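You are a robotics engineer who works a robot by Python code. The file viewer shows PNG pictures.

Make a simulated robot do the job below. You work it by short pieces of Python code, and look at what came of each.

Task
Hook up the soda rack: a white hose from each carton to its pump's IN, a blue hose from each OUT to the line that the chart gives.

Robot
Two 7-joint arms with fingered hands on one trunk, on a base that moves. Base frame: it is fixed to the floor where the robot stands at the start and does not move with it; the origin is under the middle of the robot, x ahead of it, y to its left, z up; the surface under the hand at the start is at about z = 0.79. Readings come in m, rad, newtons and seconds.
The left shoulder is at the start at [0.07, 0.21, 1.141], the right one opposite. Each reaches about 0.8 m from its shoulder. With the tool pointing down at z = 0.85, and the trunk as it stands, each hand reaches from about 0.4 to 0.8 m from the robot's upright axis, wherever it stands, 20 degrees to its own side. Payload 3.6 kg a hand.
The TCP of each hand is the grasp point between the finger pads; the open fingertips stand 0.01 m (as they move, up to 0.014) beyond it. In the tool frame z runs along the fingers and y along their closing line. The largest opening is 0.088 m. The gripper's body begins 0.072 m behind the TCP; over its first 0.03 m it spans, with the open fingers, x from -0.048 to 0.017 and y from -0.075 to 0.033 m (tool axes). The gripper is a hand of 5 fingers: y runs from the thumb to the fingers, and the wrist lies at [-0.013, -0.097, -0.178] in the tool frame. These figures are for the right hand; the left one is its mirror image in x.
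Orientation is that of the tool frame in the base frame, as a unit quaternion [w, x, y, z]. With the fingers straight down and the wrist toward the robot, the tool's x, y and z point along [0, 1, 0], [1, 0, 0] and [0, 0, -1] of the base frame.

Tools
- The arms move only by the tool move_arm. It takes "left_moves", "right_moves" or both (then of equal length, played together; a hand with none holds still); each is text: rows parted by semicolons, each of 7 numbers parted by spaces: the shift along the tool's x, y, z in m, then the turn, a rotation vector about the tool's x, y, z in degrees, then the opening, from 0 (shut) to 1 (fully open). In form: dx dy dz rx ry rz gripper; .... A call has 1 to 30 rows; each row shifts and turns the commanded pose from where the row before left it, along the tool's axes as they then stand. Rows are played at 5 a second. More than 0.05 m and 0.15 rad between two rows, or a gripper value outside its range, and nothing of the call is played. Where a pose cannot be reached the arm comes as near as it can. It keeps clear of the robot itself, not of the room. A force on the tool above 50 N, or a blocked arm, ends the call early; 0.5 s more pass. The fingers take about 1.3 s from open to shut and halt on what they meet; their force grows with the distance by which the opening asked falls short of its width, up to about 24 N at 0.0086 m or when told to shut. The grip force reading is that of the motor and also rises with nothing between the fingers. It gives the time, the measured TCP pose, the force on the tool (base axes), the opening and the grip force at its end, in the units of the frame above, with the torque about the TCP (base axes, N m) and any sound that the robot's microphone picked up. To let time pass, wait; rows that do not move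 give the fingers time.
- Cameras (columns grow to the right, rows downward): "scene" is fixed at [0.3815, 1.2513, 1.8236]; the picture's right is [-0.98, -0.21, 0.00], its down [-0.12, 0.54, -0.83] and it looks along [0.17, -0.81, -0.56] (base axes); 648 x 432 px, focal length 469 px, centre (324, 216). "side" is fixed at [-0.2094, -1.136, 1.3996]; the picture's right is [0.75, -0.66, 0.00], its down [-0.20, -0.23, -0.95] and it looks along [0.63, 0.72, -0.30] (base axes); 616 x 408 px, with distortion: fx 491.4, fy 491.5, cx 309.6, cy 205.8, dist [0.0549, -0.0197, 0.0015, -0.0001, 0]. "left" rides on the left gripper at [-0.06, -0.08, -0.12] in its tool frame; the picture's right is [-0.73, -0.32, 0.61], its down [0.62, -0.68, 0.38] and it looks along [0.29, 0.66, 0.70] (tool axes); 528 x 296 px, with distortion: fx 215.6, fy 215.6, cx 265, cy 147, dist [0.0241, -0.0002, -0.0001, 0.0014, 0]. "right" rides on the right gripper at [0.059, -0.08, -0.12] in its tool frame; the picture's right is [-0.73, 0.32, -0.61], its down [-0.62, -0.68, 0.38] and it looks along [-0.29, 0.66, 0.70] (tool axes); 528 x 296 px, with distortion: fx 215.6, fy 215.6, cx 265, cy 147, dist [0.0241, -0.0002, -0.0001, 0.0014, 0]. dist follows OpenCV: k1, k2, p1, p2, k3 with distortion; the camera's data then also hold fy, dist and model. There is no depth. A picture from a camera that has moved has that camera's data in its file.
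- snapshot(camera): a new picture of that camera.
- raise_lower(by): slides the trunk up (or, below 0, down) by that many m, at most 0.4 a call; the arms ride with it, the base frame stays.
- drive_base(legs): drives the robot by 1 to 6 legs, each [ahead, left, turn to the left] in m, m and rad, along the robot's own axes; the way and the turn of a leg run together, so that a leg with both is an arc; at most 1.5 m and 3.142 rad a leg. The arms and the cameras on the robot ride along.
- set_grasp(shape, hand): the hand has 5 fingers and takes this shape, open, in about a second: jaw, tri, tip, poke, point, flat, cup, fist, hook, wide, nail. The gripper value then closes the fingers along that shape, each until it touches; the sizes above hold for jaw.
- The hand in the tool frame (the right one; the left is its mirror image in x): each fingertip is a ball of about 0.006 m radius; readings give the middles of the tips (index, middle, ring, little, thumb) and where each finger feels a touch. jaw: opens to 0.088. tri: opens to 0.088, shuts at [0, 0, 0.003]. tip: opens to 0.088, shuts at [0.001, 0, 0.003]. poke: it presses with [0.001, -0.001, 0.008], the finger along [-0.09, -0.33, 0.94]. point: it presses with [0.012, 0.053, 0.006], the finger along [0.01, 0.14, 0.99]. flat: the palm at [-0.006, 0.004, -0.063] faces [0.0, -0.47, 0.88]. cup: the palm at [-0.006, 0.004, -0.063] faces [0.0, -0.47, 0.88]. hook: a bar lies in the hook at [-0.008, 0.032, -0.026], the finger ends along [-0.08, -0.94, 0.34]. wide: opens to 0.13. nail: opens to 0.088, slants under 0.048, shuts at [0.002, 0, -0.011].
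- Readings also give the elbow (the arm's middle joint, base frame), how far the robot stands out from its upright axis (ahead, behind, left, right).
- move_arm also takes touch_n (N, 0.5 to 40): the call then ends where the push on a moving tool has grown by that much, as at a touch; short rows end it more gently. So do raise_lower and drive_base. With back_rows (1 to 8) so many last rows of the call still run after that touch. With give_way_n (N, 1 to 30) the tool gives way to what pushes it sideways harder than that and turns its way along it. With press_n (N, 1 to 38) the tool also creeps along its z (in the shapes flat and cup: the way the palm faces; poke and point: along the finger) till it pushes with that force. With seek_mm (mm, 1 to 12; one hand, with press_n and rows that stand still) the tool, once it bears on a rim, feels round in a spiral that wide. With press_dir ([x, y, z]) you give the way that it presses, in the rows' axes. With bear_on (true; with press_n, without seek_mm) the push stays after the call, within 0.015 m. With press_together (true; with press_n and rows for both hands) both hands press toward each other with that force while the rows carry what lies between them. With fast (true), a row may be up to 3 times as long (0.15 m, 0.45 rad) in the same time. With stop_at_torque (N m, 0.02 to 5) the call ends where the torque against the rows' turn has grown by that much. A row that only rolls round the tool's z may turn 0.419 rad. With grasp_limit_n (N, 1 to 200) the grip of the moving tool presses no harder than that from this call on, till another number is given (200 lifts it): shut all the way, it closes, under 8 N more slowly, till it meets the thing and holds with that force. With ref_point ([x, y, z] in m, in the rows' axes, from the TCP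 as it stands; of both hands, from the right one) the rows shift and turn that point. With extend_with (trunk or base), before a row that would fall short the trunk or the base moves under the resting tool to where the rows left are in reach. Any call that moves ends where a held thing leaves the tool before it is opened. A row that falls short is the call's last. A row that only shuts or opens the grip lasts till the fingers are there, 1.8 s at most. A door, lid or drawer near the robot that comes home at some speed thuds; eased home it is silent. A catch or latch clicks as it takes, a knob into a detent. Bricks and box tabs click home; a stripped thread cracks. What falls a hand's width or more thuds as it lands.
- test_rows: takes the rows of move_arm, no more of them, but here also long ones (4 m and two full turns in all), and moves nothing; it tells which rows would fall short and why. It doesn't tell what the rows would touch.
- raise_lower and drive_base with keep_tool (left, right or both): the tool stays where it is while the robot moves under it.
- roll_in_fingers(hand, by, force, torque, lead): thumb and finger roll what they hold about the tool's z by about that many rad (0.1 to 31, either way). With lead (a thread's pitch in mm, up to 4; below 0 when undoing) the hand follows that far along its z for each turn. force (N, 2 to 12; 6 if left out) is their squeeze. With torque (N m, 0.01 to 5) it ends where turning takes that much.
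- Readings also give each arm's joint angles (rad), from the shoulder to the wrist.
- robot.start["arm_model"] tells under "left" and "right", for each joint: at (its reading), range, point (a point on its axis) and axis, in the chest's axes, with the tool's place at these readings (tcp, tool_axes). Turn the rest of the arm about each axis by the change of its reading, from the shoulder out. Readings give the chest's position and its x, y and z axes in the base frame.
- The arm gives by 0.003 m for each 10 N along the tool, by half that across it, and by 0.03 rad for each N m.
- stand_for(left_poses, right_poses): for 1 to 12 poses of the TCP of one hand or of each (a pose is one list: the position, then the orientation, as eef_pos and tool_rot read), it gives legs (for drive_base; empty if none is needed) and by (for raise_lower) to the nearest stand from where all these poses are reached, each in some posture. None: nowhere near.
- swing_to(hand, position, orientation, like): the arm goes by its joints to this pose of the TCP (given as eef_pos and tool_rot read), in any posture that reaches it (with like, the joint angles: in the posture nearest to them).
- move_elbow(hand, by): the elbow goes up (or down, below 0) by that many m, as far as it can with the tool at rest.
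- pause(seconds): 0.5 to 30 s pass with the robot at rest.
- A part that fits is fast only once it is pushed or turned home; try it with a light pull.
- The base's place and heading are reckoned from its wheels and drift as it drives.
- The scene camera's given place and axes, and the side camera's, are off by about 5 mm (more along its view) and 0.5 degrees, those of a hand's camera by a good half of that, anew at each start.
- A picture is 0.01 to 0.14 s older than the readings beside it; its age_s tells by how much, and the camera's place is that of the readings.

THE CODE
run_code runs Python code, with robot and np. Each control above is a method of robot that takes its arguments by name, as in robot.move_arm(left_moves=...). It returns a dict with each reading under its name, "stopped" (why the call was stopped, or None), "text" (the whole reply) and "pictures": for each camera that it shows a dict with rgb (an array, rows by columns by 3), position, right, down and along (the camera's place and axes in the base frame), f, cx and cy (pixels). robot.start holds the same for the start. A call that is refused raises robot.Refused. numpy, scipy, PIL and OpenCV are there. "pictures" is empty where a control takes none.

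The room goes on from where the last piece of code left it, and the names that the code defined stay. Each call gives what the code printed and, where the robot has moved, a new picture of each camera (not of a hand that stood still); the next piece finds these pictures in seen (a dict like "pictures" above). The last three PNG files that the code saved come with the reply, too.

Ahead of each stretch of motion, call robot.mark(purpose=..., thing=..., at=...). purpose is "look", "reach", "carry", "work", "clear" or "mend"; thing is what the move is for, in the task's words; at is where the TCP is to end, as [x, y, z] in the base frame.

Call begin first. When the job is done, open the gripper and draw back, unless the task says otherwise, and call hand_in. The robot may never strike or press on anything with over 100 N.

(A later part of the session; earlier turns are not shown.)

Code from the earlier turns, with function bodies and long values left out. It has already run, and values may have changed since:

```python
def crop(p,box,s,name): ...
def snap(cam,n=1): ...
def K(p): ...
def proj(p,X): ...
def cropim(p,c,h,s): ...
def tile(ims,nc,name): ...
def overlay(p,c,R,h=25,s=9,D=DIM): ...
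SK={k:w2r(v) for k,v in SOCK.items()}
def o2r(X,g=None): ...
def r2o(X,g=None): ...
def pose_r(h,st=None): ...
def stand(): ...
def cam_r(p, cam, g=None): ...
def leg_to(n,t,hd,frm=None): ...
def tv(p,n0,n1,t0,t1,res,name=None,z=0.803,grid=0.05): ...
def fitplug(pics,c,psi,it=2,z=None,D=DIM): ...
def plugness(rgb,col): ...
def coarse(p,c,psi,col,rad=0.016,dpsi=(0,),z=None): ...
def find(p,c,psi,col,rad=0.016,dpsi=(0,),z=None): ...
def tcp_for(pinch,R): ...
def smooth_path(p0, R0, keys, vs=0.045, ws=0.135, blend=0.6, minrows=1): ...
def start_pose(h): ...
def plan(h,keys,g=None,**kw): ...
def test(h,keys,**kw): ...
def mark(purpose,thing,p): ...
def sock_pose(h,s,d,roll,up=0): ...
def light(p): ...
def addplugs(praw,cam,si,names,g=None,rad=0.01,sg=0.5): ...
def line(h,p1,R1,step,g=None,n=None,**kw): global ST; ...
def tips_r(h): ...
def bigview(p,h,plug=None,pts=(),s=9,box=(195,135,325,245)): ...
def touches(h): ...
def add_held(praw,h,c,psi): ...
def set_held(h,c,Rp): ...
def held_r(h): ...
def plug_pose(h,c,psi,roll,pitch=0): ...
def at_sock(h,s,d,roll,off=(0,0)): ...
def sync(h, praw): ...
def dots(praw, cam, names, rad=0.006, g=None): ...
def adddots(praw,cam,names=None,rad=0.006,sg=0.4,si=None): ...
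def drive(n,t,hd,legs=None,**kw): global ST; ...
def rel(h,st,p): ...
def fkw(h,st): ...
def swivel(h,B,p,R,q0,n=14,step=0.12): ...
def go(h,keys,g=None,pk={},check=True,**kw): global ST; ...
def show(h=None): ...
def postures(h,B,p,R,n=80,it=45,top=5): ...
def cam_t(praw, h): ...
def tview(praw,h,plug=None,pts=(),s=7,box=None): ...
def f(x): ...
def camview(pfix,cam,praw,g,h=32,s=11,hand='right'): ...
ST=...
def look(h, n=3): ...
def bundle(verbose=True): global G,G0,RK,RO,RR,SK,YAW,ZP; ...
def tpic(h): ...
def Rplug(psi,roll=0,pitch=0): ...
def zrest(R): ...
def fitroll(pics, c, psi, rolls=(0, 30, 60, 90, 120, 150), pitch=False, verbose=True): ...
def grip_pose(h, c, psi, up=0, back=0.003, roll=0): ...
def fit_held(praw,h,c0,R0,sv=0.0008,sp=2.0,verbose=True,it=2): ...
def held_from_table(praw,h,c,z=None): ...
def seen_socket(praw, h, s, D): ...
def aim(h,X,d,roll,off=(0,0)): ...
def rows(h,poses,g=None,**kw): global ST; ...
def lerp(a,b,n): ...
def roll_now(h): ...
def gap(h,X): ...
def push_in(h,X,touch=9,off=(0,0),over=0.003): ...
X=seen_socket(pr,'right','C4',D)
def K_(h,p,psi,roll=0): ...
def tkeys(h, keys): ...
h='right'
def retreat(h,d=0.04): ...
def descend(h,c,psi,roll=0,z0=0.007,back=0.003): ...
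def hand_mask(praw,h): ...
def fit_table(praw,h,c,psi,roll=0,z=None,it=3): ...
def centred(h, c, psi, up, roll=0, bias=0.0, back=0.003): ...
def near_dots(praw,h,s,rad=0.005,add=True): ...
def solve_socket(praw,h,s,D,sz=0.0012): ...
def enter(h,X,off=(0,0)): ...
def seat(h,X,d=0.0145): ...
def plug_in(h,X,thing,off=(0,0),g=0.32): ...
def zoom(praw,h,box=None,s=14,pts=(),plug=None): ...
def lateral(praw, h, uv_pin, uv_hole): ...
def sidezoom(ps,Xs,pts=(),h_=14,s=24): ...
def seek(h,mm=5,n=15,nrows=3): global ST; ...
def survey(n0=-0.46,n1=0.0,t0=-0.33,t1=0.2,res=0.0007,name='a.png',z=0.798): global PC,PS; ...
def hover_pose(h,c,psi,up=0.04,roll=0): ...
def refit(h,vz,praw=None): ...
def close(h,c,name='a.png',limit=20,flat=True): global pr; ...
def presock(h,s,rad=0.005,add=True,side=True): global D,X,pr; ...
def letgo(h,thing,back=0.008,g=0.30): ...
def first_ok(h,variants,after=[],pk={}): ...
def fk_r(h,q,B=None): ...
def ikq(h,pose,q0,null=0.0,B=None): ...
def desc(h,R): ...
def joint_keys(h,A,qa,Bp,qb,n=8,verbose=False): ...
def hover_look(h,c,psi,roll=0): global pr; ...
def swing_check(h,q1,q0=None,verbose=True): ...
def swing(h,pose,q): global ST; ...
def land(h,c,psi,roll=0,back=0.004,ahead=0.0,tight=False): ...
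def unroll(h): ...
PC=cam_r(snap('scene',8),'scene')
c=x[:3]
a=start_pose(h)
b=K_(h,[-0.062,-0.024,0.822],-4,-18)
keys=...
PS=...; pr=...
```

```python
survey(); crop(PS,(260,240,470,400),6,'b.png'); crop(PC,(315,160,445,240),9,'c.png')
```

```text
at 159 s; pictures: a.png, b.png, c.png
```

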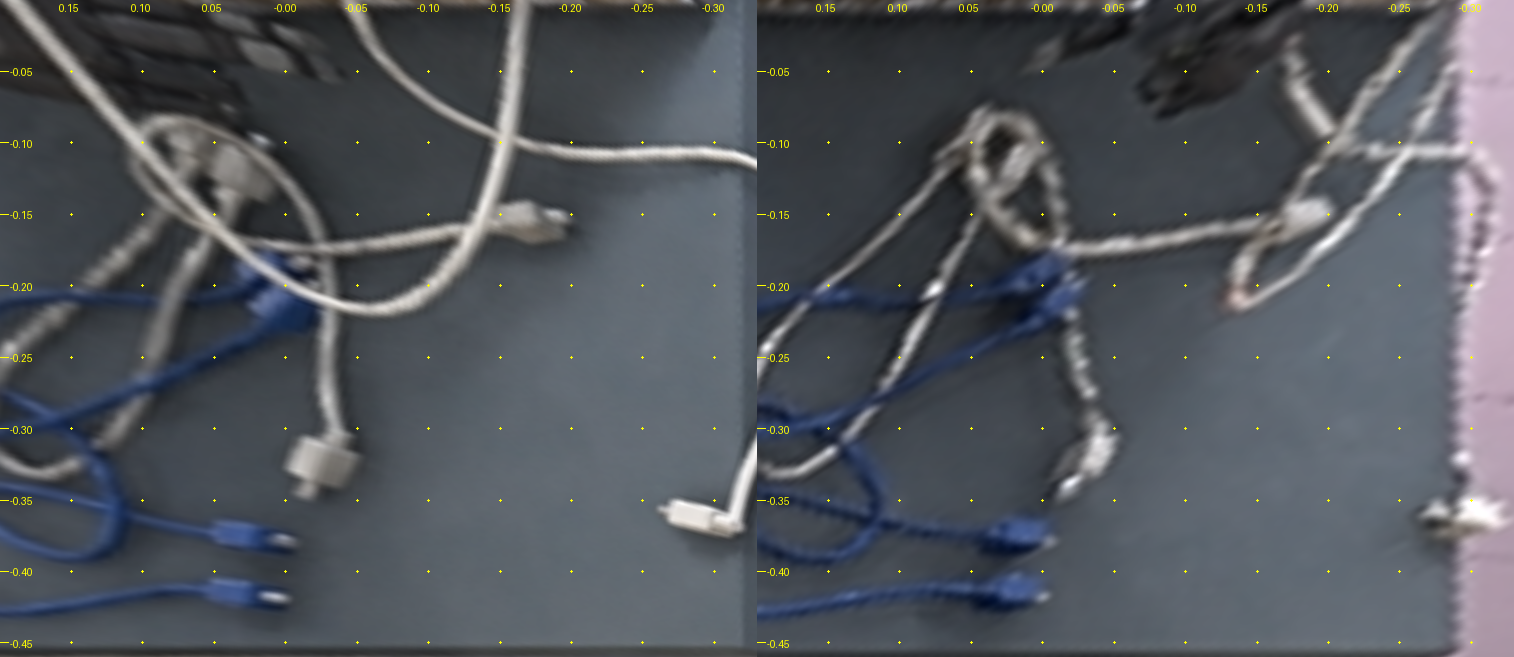

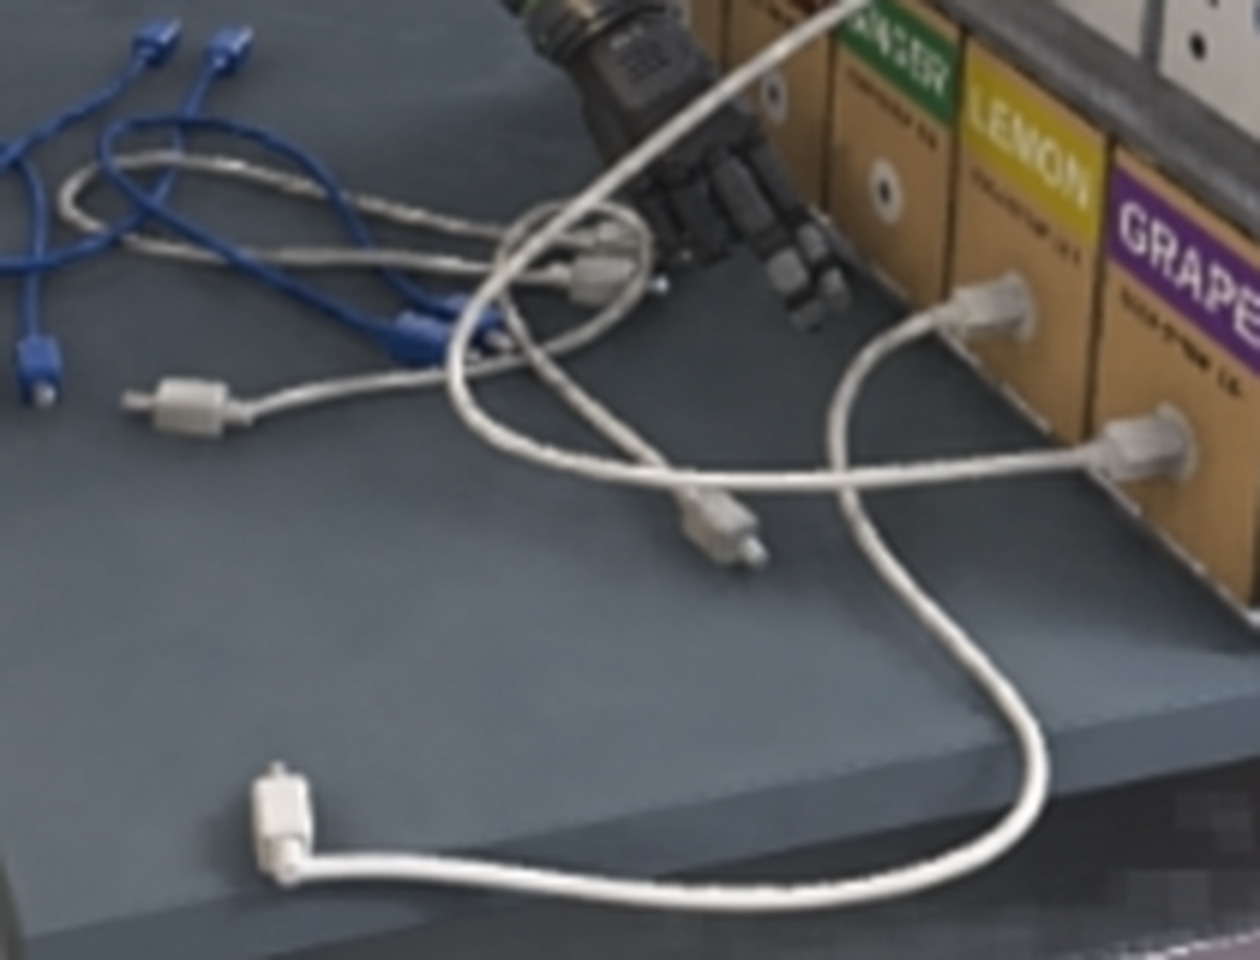

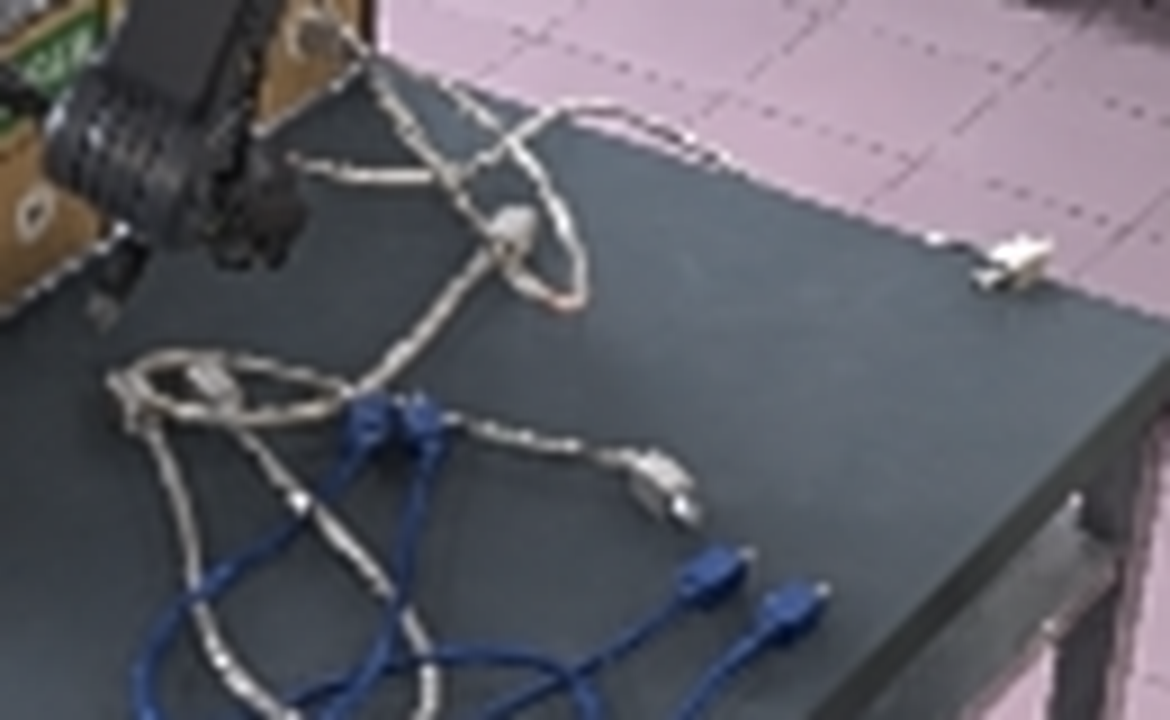

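```python
k1=[K_(h,[-0.058,-0.045,0.836],-6,0)]
pre=lambda ps,r:[K_(h,[-0.10,-0.06,0.82],ps,r),K_(h,[-0.135,-0.062,0.8035],ps,r)]
sw=lambda ps,r:[K_(h,[-0.22,-0.068,0.8035],ps,r),K_(h,[-0.325,-0.10,0.8035],ps,r)]
for ps_,r in((-6,3),(0,8),(-15,8)):
    t=tkeys(h,k1+pre(ps_,r)+sw(ps_,r)); print(ps_,r,t)
    if 'every' in t: break
if 'every' in t:
    mark('mend','white hose',sw(ps_,r)[-1][0])
    go(h,k1,g=0.08,pk=dict(vs=0.005))
    go(h,pre(ps_,r),pk=dict(vs=0.02)); print(tips_r(h)[[0,1,4]])
```

```text
-6 3 row 5 (row 5: joint 1, 6 at its end (1 is at the shoulder); short by 0.005 m and 0.0 rad; another posture of the arm reaches the last pose; with exten
0 8 every row is in reach
go 7 rows; off mm [ 0.  -0.2 -0.9] deg [-0.43  0.08 -0.05]
right p [-0.0592 -0.045   0.8378] F [-1.   0.3  0.2] w 0.0072 gf 0.0 q [-0.76  1.97 -0.33  1.66 -1.74  1.12  0.25] t 160.9
go 6 rows; off mm [0.8 0.4 0.8] deg [-0.57  0.06  0.26]
right p [-0.1355 -0.062   0.807 ] F [0.1 0.3 0.1] w 0.0071 gf 0.1 q [-0.62  1.95 -0.59  1.99 -2.11  0.96  0.64] t 162.6
[[-0.1281 -0.0714  0.8055]
 [-0.1413 -0.0715  0.7999]
 [-0.1337 -0.0521  0.8052]]
at 163 s; pictures: scene, right, side
```

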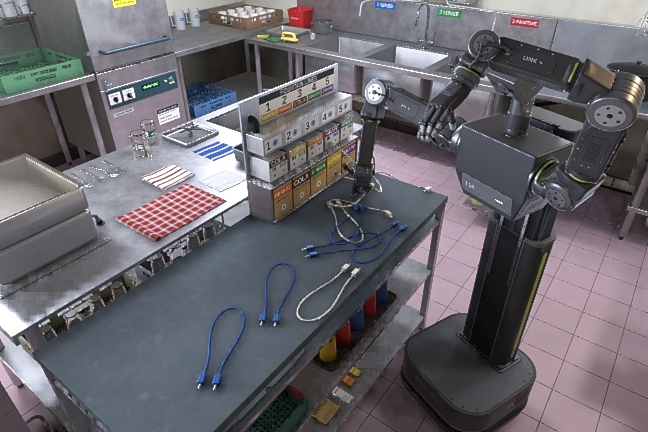

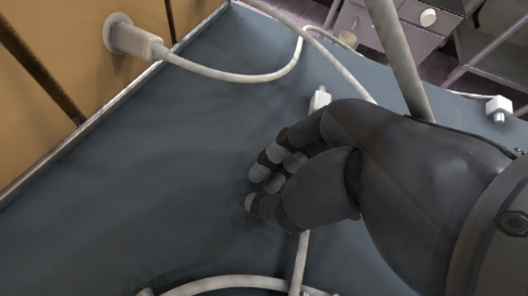

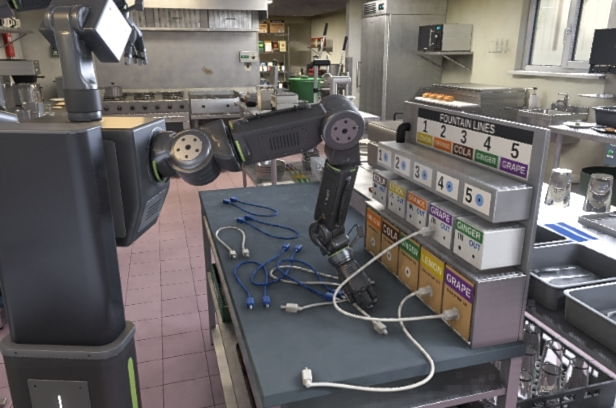

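```python
keys=[K_(h,[-0.15,-0.062,0.8022],0,8),K_(h,[-0.22,-0.07,0.8022],0,8),K_(h,[-0.31,-0.10,0.8022],0,8)]
go(h,keys,pk=dict(vs=0.014)); survey()
```

```text
go 14 rows; off mm [-1.1 -2.1  1.2] deg [-0.46  0.08  0.29]
right p [-0.3124 -0.1025  0.8061] F [ 1.2 -0.7  0.6] w 0.0072 gf 0.0 q [-0.7   1.72 -0.65  2.48 -2.54  1.4   1.14] t 165.8
at 167 s; pictures: scene, right, side, a.png
```

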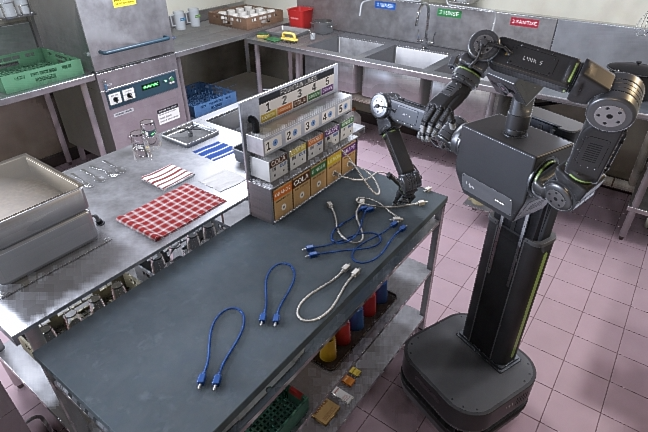

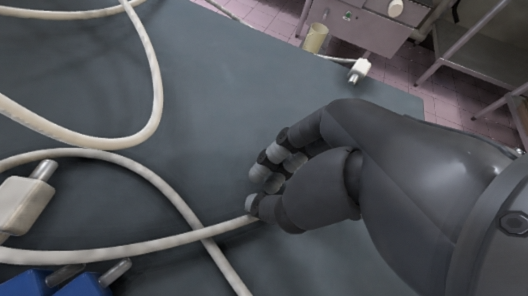

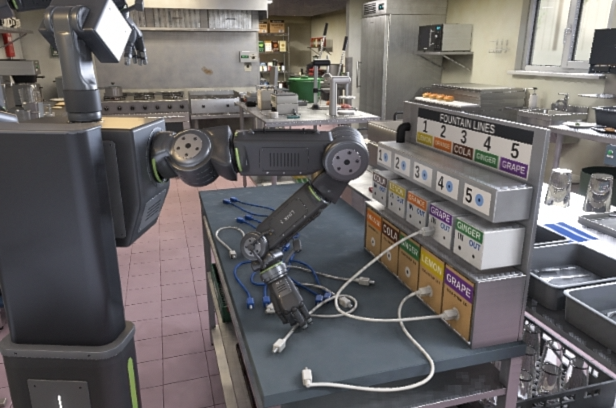

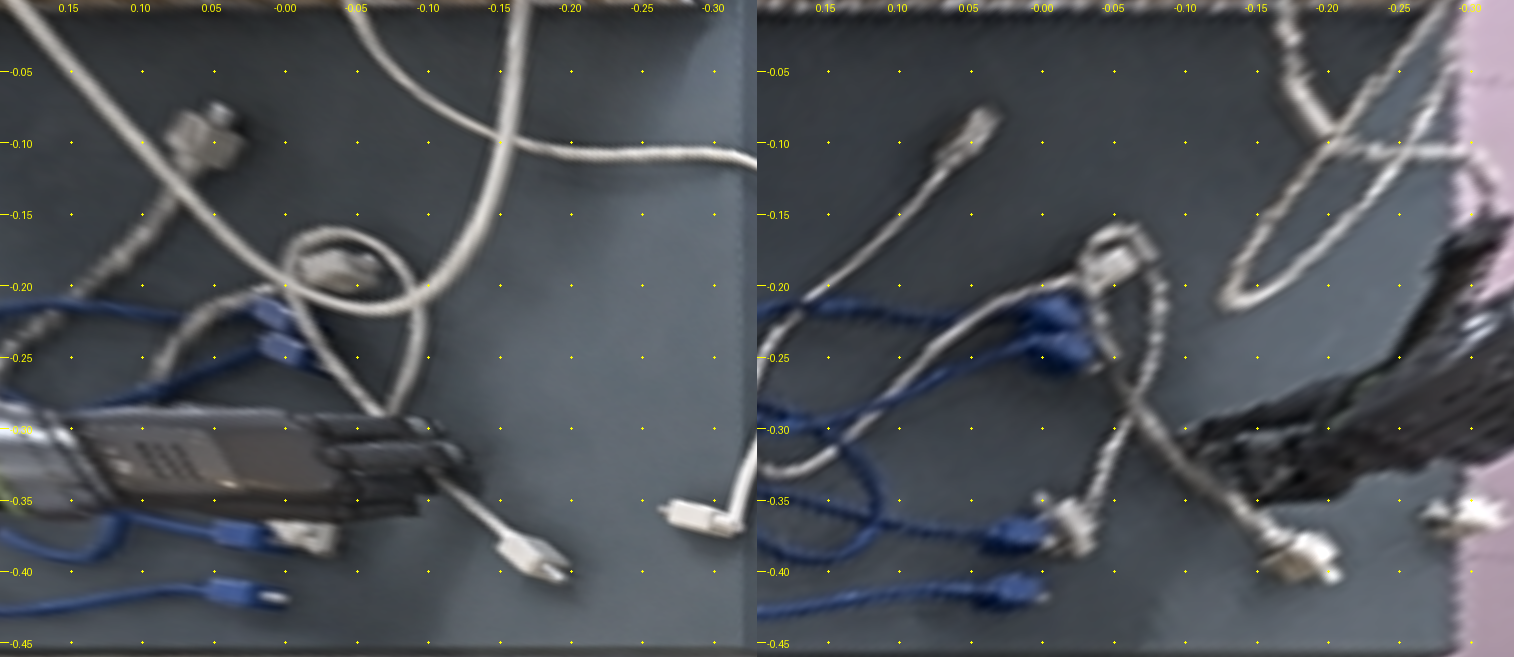

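```python
c,psi,e,s=find(PS,(-0.389,-0.172),-122,'W',0.008,dpsi=(-15,-7,0,7,15)); print(c,psi,e,s)
c1,psi1,roll1,_,R1=fitroll([PS,PC],c,psi,rolls=(0,25,-25,90)); tile([overlay(PS,c1,R1,18,16),overlay(PC,c1,R1,14,20)],2,'a.png')
for nm,pose in{'pick':grip_pose(h,c1,psi1),'hover':hover_pose(h,c1,psi1,0.07),'I5':sock_pose(h,'I5',0,15)}.items():
    print(nm)
    for m,q,e in postures(h,stand(),*pose): print('  ',round(m,2),q.round(2))
```

```text
[-0.388  -0.1723  0.7982] -131.03223970266862 14.795815001192127 0.93279195
  fit 19.8 [  -0.3893   -0.1751 -131.4414  -11.7682    0.    ]
  fit 19.8 [  -0.3891   -0.1749 -130.7587  -11.2407    0.    ]
  fit 20.7 [  -0.3892   -0.1746 -131.1955   88.5005    0.    ]
pick
   0.54 [-0.39  1.88 -1.35  1.97  0.11  0.65  0.38]
   0.54 [ 0.43  1.9  -1.95  1.97 -0.39  0.69  0.81]
   0.52 [2.39 1.22 2.04 1.97 0.34 0.68 0.18]
   0.37 [ 0.81  1.98 -2.2   1.97  2.49 -0.77 -2.13]
   0.15 [ 1.54  0.87  2.41  1.97 -2.07 -1.05  2.77]
hover
   0.49 [ 2.3   1.    1.9   2.02  0.53  0.91 -0.06]
   0.48 [-0.31  2.09 -1.51  2.02  0.13  0.82  0.3 ]
   0.43 [ 0.4   2.14 -1.88  2.02 -0.43  0.88  0.8 ]
   0.36 [ 0.71  2.2  -2.    2.02  2.48 -0.98 -2.13]
   0.24 [ 1.77  0.85  2.09  2.02 -2.23 -1.16  2.76]
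I5
   0.83 [ 2.06  0.69  1.73  1.63 -1.82 -0.56  0.67]
   0.66 [ 2.25  0.72  1.76  1.63  1.07  0.41 -2.34]
   0.41 [ 2.56  0.76  1.78  1.63  0.29  0.25 -1.76]
   0.38 [ 1.48  0.64  1.63  1.63  1.77  1.03 -2.49]
   0.34 [ 0.75  2.22 -1.49  1.63  1.42 -0.97  2.62]
at 167 s; pictures: a.png
```

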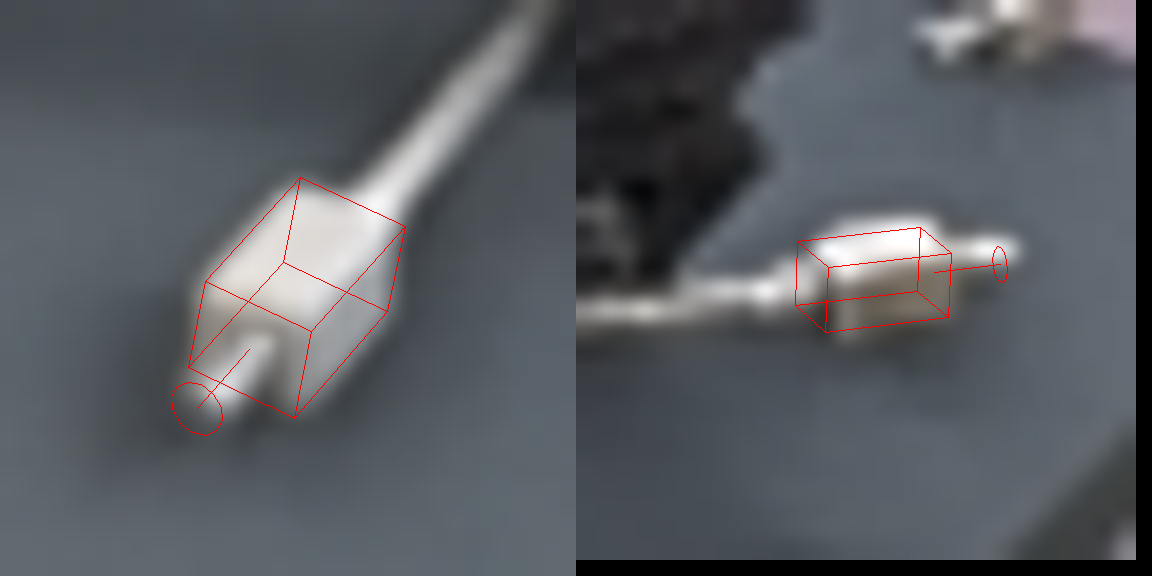

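```python
psi=-131.0
def via_joint(h,A,Bp,qlike,n=8,verbose=False):
    qa,m1=ikq(h,A,ST[h+'_joint angles']); qb,m2=ikq(h,Bp,qlike); 
    if verbose: print(qa.round(2),round(m1,2),qb.round(2),round(m2,2))
    return [A]+joint_keys(h,A,qa,Bp,qb,n,verbose)
A=K_(h,[-0.295,-0.10,0.855],-5,12)
keys=via_joint(h,A,hover_pose(h,c,psi,0.075),[-0.31,2.09,-1.51,2.02,0.13,0.82,0.3],verbose=True)+[hover_pose(h,c,psi,0.035)]
var=[('direct',[A,K_(h,[-0.32,-0.14,0.885],-70,20),hover_pose(h,c,psi,0.07),hover_pose(h,c,psi,0.035)]),('joint',keys)]
nxt=[grip_pose(h,c,psi,0),grip_pose(h,c,psi,0.08),K_(h,[-0.30,-0.19,0.99],275,20),K_(h,[-0.13,-0.2,1.0],340,20),sock_pose(h,'I5',0.03,15),sock_pose(h,'I5',-0.009,15)]
keys=first_ok(h,var,nxt,dict(vs=0.035))
if keys:
    mark('reach','white hose',grip_pose(h,c,psi)[0])
    if go(h,keys,g=0.32,pk=dict(vs=0.035)): c,psi=hover_look(h,c,psi)
```

```text
[-0.62  2.1  -0.8   2.51 -2.5   1.06  1.37] -0.44 [-0.31  2.1  -1.5   2.03  0.12  0.83  0.31] 0.46
    [-0.305 -0.168  0.869] (-18, -4, 0) wrist [-0.34 -0.04  1.02]
    [-0.328 -0.217  0.886] (-33, -5, -10) wrist [-0.32 -0.06  1.01]
    [-0.358 -0.245  0.902] (-48, -7, -16) wrist [-0.3  -0.08  1.01]
    [-0.387 -0.253  0.912] (-65, -9, -19) wrist [-0.28 -0.1   1.01]
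    [-0.407 -0.244  0.913] (-82, -10, -18) wrist [-0.27 -0.12  1.01]
    [-0.411 -0.225  0.906] (-100, -10, -13) wrist [-0.26 -0.14  1.02]
    [-0.396 -0.204  0.892] (-116, -6, -7) wrist [-0.24 -0.16  1.02]
  no direct row 2, 3, 4, 5, 6, 7, 8, 9, 24 (row 2: joint 4 at its end (1 is at the
  no joint row 2, 3, 4, 5, 25 (row 2: joint 4 at its end (1 is at the shoulder);
at 167 s; pictures: scene, side
```

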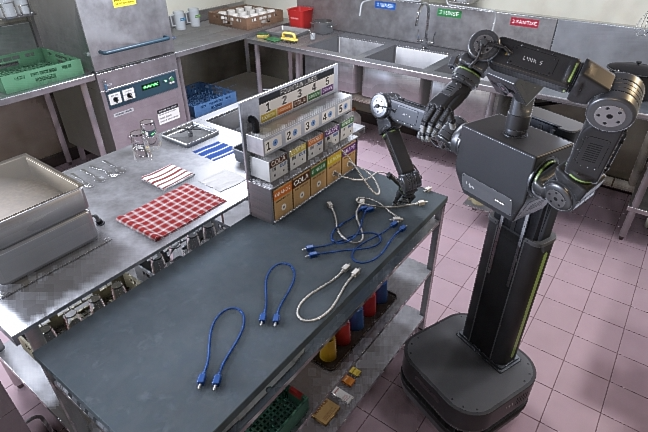

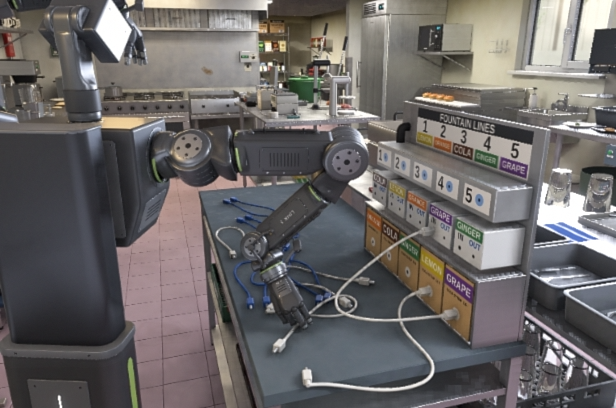

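```python
A=K_(h,[-0.285,-0.10,0.835],-22,10)
var=[('direct',[A,K_(h,[-0.31,-0.15,0.875],-75,15),hover_pose(h,c,psi,0.07),hover_pose(h,c,psi,0.035)])]
keys=first_ok(h,var,[grip_pose(h,c,psi,0)],dict(vs=0.035))
if keys:
    mark('reach','white hose',grip_pose(h,c,psi)[0])
    if go(h,keys,g=0.32,pk=dict(vs=0.035)):
        c,psi=hover_look(h,c,psi); c1,psi1,roll1,_,R1=fitroll([cam_r(pr,h)],c,psi,rolls=(0,20,-20))
        for r in(15,0,30): print(r,tkeys(h,[grip_pose(h,c,psi,0),grip_pose(h,c,psi,0.08),K_(h,[-0.30,-0.19,0.97],275,15),K_(h,[-0.13,-0.2,0.99],340,r),sock_pose(h,'I5',0.03,r),sock_pose(h,'I5',-0.009,r)]))
```

```text
ok: direct
go 20 rows; off mm [-0.6 -0.9  1.5] deg [-0.2   0.03  0.22]
right p [-0.3748 -0.1797  0.8374] F [ 1.  -0.4 -0.8] w 0.0273 gf 0.0 q [ 0.26  2.   -1.82  2.01 -0.33  0.74  0.74] t 171.2
table fit shift mm [-0.9  2.3 -0.2] psi -135.6 e 19.3
[-0.389 -0.17   0.798] -135.6 [ 20.2  20.  -21.3]
  fit 16.2 [  -0.3884   -0.1703 -135.1237  -10.9365    0.    ]
  fit 16.2 [  -0.3884   -0.1703 -135.112   -11.2252    0.    ]
  fit 19.7 [  -0.3879   -0.1707 -134.5263   38.8721    0.    ]
15 every row is in reach
0 every row is in reach
30 row 4 (row 4: joint 2 at its end (1 is at the shoulder); short by 0.041 m and 0.279 rad; another posture of the arm reaches the last pose; with extend
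at 171 s; pictures: scene, right, side, a.png
```

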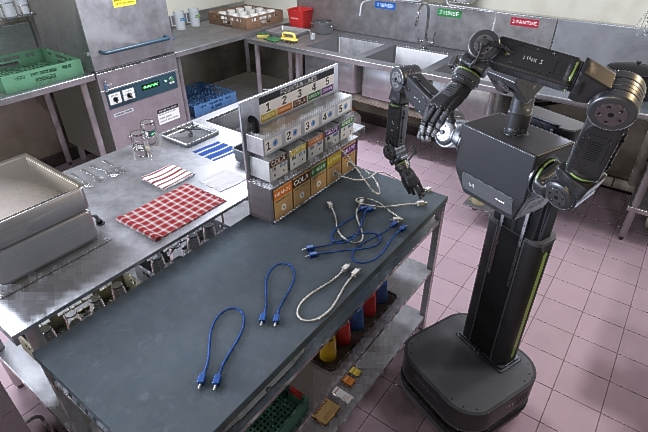

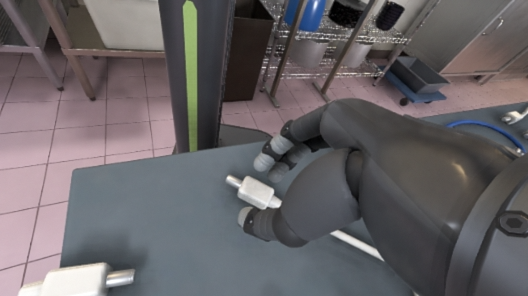

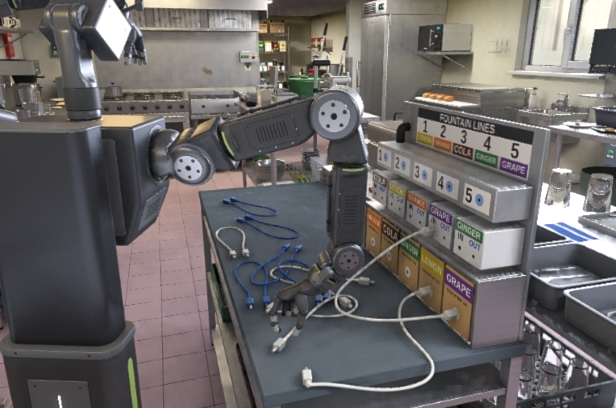

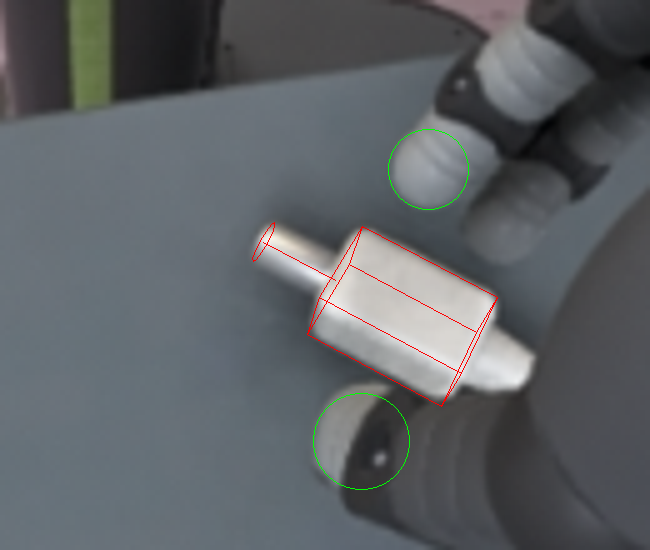

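```python
if land(h,c,psi,back=0.002): print(close(h,c,limit=20))
```

```text
right p [-0.388  -0.1672  0.8037] F [0.5 0.2 2.1] w 0.0275 gf 0.1 q [ 0.3   1.88 -1.88  1.97 -0.23  0.66  0.71] t 174.2
   tips [[6.7, 20.2, 4.1], [0.1, -21.3, 3.0]] touch [[-10.6, 18.9, 9.7]]
  EXTRA: ["stopped in row 13 (right hand): the force on the tool changed by as much as was asked; the commanded pose now lies on the row's line, as far along as the tool got"]
   tips z [0.0118 0.0072 0.0101]
right p [-0.3877 -0.1674  0.8034] F [-0.9 -0.7  0.8] w 0.0125 gf 13.5 q [ 0.3   1.88 -1.88  1.97 -0.23  0.66  0.71] t 175.7
   tips [[6.8, 12.0, 2.9], [0.9, -12.1, 2.1]] touch [[6.9, 8.9, 2.5], [-7.4, 8.5, 3.4], [-0.5, -8.3, 2.0]]
from table [ 1.9 -0.2 -0.7]
held: centre [ 2.7 -0.1 -0.9] tip [30.3 -0.3 -0.9] roll/pitch/yaw [-7.3  0.1 -0.4] change [ 0.8  0.1 -0.  -7.3  0.1 -0.4] e 26.4
True
at 176 s; pictures: scene, right, side, a.png
```

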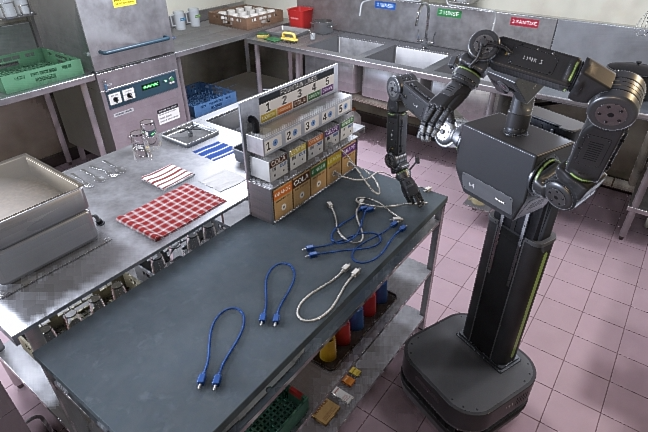

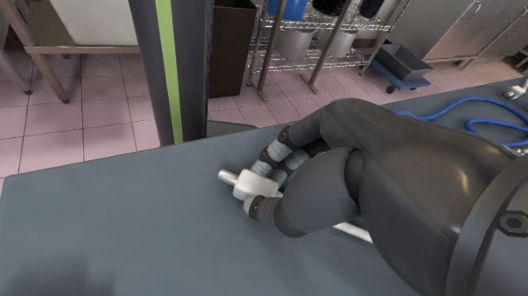

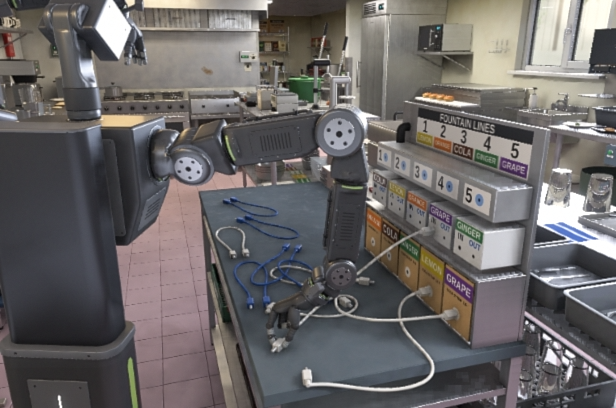

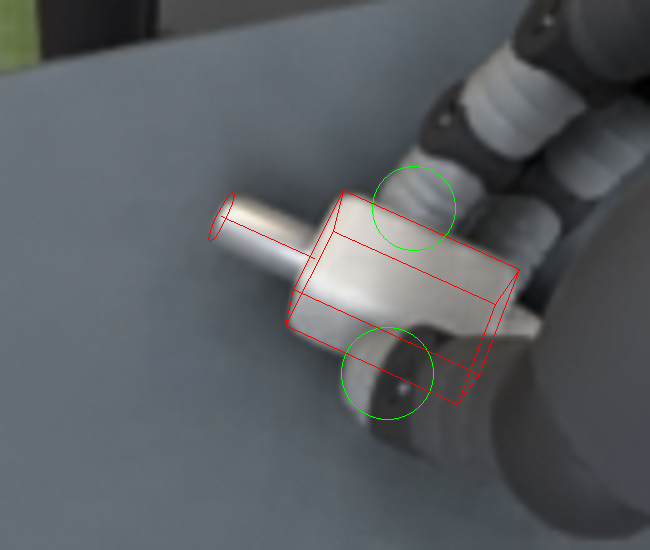

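```python
unroll(h); c,_=held_r(h); roll=12
keys=[plug_pose(h,c+[0.015,0.012,0.07],226,0),plug_pose(h,[-0.31,-0.15,0.97],255,10),plug_pose(h,[-0.22,-0.18,1.0],300,15),plug_pose(h,[-0.11,-0.2,0.995],345,12),at_sock(h,'I5',0.028,roll)]
print(tkeys(h,keys+[at_sock(h,'I5',-0.009,roll)]))
mark('carry','white hose',at_sock(h,'I5',0,roll)[0])
if go(h,keys,pk=dict(vs=0.035,ws=0.135)): presock(h,'I5')
```

```text
every row is in reach
go 22 rows; off mm [ 0.9 -2.  -0.8] deg [ 0.26  0.06 -0.17]
right p [-0.0313 -0.2022  0.9861] F [-0.3  0.5 -0.1] w 0.0116 gf 14.4 q [ 0.19  2.34 -1.42  1.78 -1.55  0.6  -0.36] t 180.7
   tips [[6.8, 12.0, 2.9], [0.9, -12.1, 2.1]] touch [[7.4, 9.4, 2.8], [-7.2, 8.8, 3.5], [0.5, -8.2, 1.9]]
{'O4': ([1.6, -2.4], 0.6), 'I5': ([1.2, -2.5], 0.4), 'O5': ([0.4, -2.1], 0.4)}
socket - model mm [-0.5  1.7 -0.9] res [-0.2  0.5  0.3 -1.  -0.2  0.9]
body front - socket mm [-26.7  -2.7   0.7] axis [ 1.    -0.003 -0.   ]
at 181 s; pictures: scene, right, side, a.png
```

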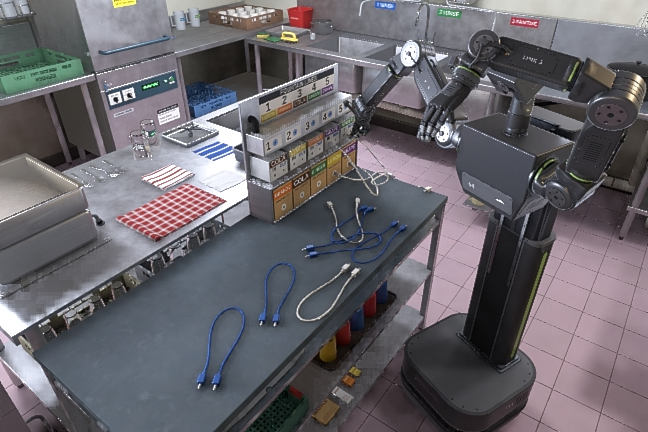

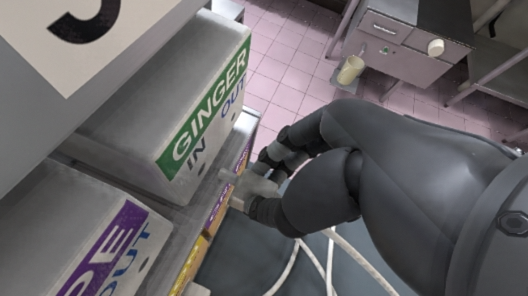

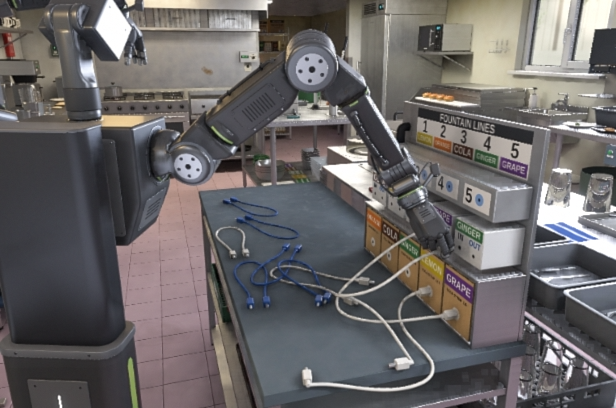

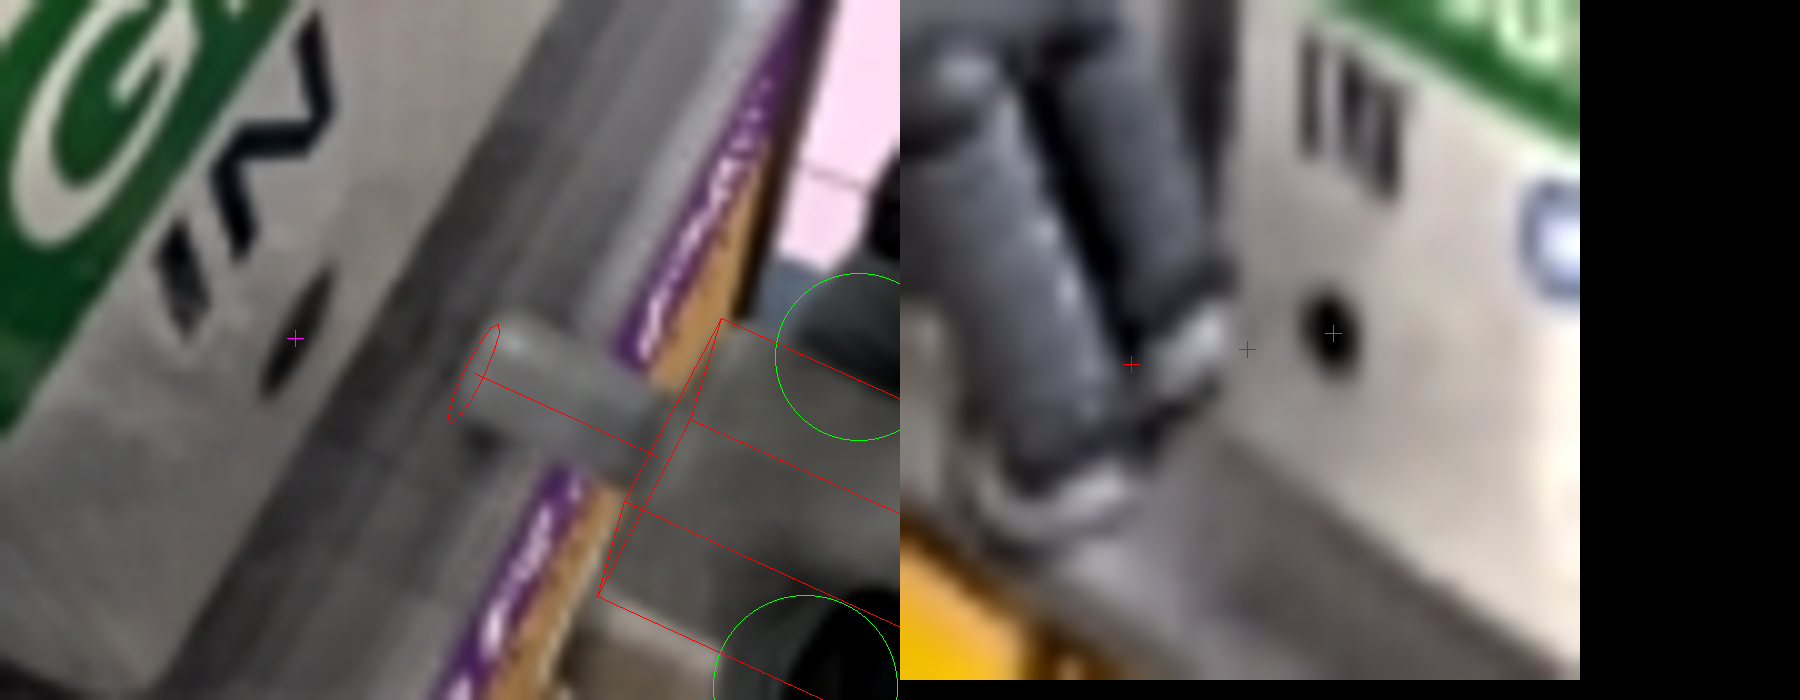

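```python
import inspect
print(X, SK['I5'], gap(h,X))
```

```text
body front - socket mm [-26.7  -2.7   0.7] axis [ 1.    -0.003 -0.   ]
[ 0.0126 -0.1978  0.9825] [ 0.0131 -0.1994  0.9834] [-0.0267 -0.0027  0.0007]
at 181 s; pictures: none, as the robot has not moved
```

```python
presock(h,'I5',add=False)
```

```text
{'O4': ([1.7, -2.3], 0.7), 'I5': ([1.4, -2.3], 0.4), 'O5': ([0.7, -1.6], 0.4)}
socket - model mm [-0.4  1.8 -0.9] res [-0.3  0.5  0.4 -1.2 -0.3  1.2]
body front - socket mm [-26.7  -2.9   0.7] axis [ 1.    -0.003 -0.   ]
at 181 s; pictures: a.png
```

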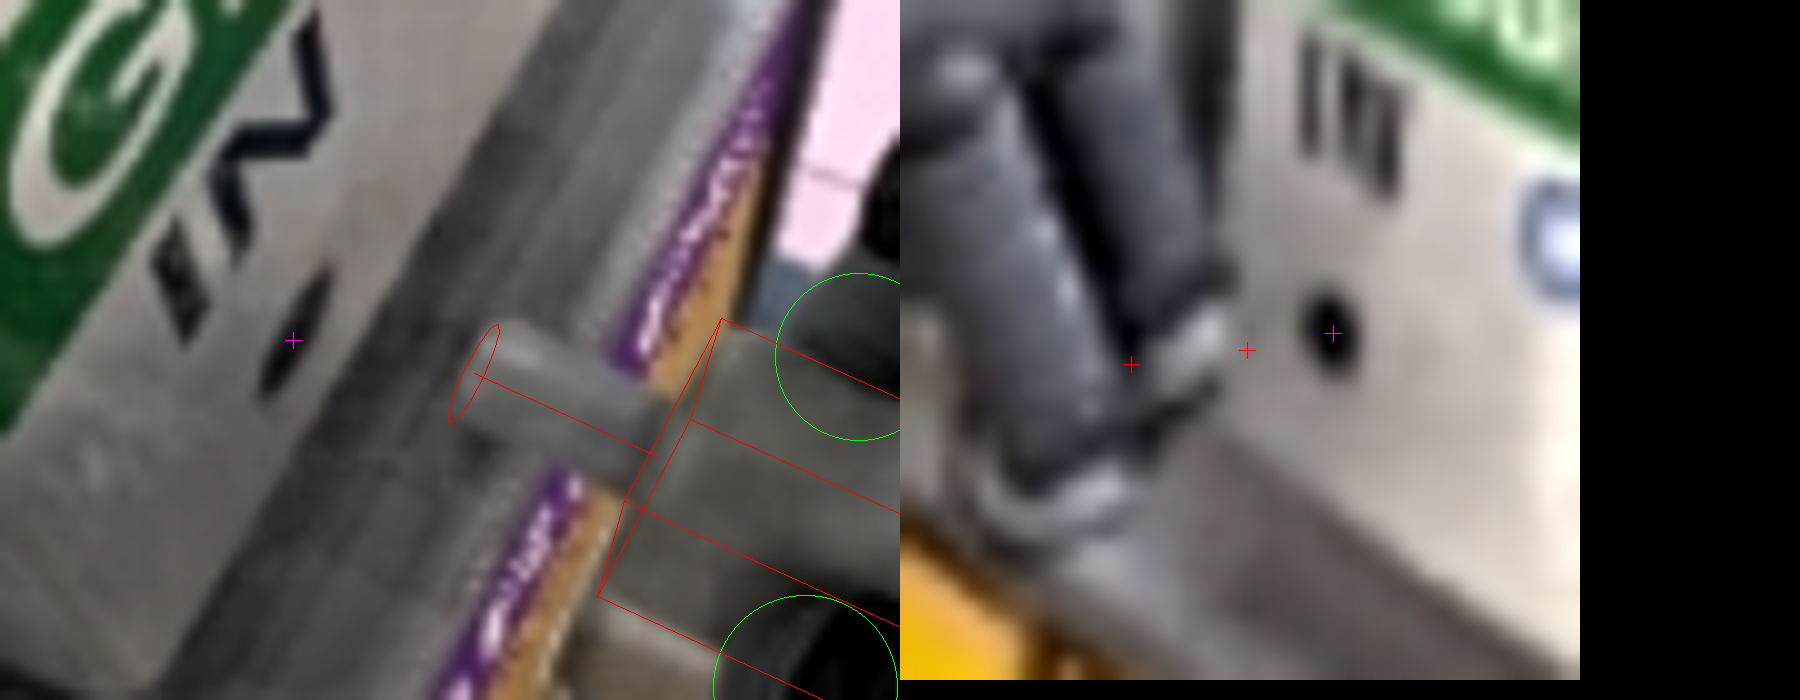

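```python
def seat(h,X,d=0.0185):
    a=start_pose(h); e=(a[0]+[d,0,0],a[1]); b=(e[0]-[0.005,0,0],a[1])
    rows(h,lerp(a,e,7),touch_n=25,grasp_limit_n=200); gap(h,X); return 'snap' in ST['text'] or 'click' in ST['text']
mark('work','white hose plug into GINGER pump IN',aim(h,X,0,roll_now(h))[0])
ok=enter(h,X); print('entered',ok)
if ok: print('snap',seat(h,X))
```

```text
right p [-0.0142 -0.1994  0.9872] F [-4.  -2.  -1.6] w 0.0122 gf 19.9 q [ 0.2   2.29 -1.39  1.7  -1.51  0.63 -0.42] t 183.3
   tips [[7.8, 12.1, 3.2], [-1.5, -12.5, 1.8]] touch [[7.6, 8.6, 3.5], [-7.4, 8.7, 3.1], [-1.1, -7.9, 2.2]]
body front - socket mm [-9.7 -1.   1.1] axis [ 1.     0.004 -0.003]
entered True
right p [-0.0004 -0.1999  0.9887] F [-15.1  -1.3   1.5] w 0.0119 gf 23.7 q [ 0.21  2.25 -1.37  1.62 -1.46  0.66 -0.5 ] t 185.4
   tips [[4.5, 12.2, 2.6], [-3.4, -11.3, 2.7]] touch [[5.4, 9.5, 2.2], [-8.2, 9.5, 1.5], [-4.1, -8.9, 3.1]]
  EXTRA: ['heard: snap']
body front - socket mm [ 4.1 -1.5  2.6] axis [ 1.     0.002 -0.005]
snap True
at 185 s; pictures: scene, right, left, side
```

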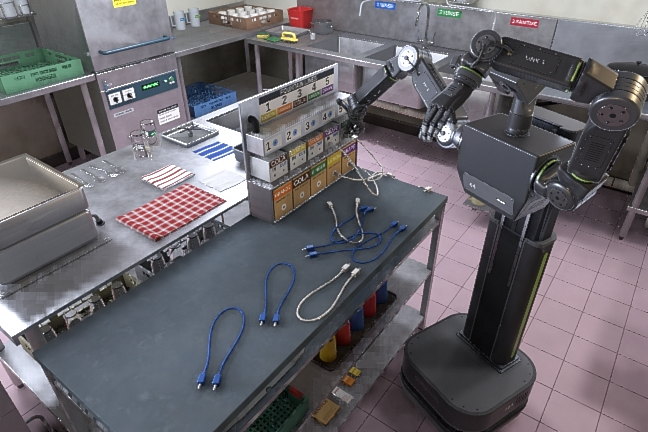

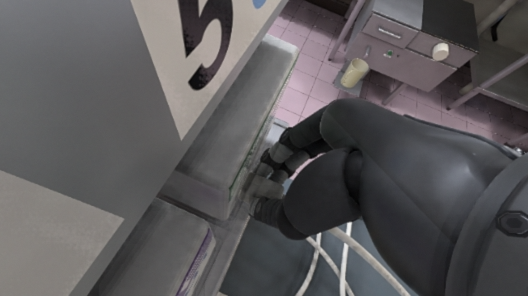

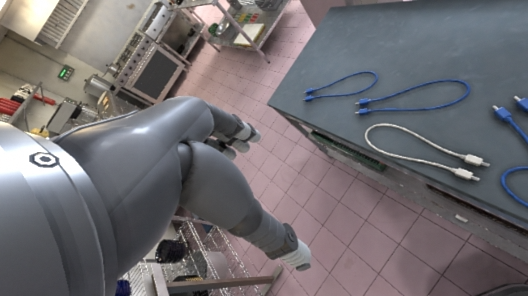

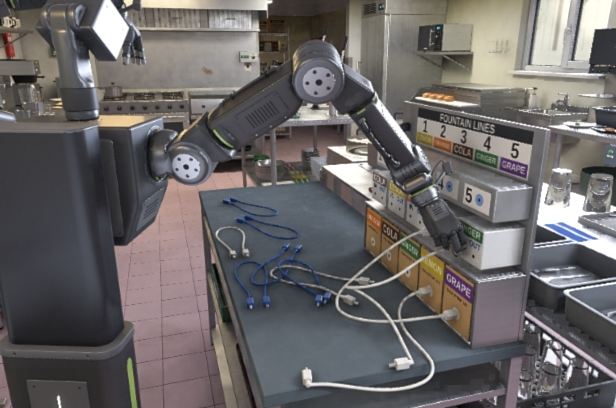

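```python
letgo(h,'white hose at GINGER pump IN',back=0.005)
survey()
crop(snap('side',4),(280,230,500,408),6,'b.png')
```

```text
right p [-0.0008 -0.1977  0.9851] F [-2.1 -0.8  0.1] w 0.0292 gf 0.0 q [ 0.2   2.26 -1.37  1.64 -1.47  0.65 -0.47] t 187.2
   tips [[7.1, 18.7, 3.4], [-1.4, -20.6, 2.0]] touch [[9.3, 20.3, 9.5]]
at 187 s; pictures: scene, right, left, side, a.png, b.png
```

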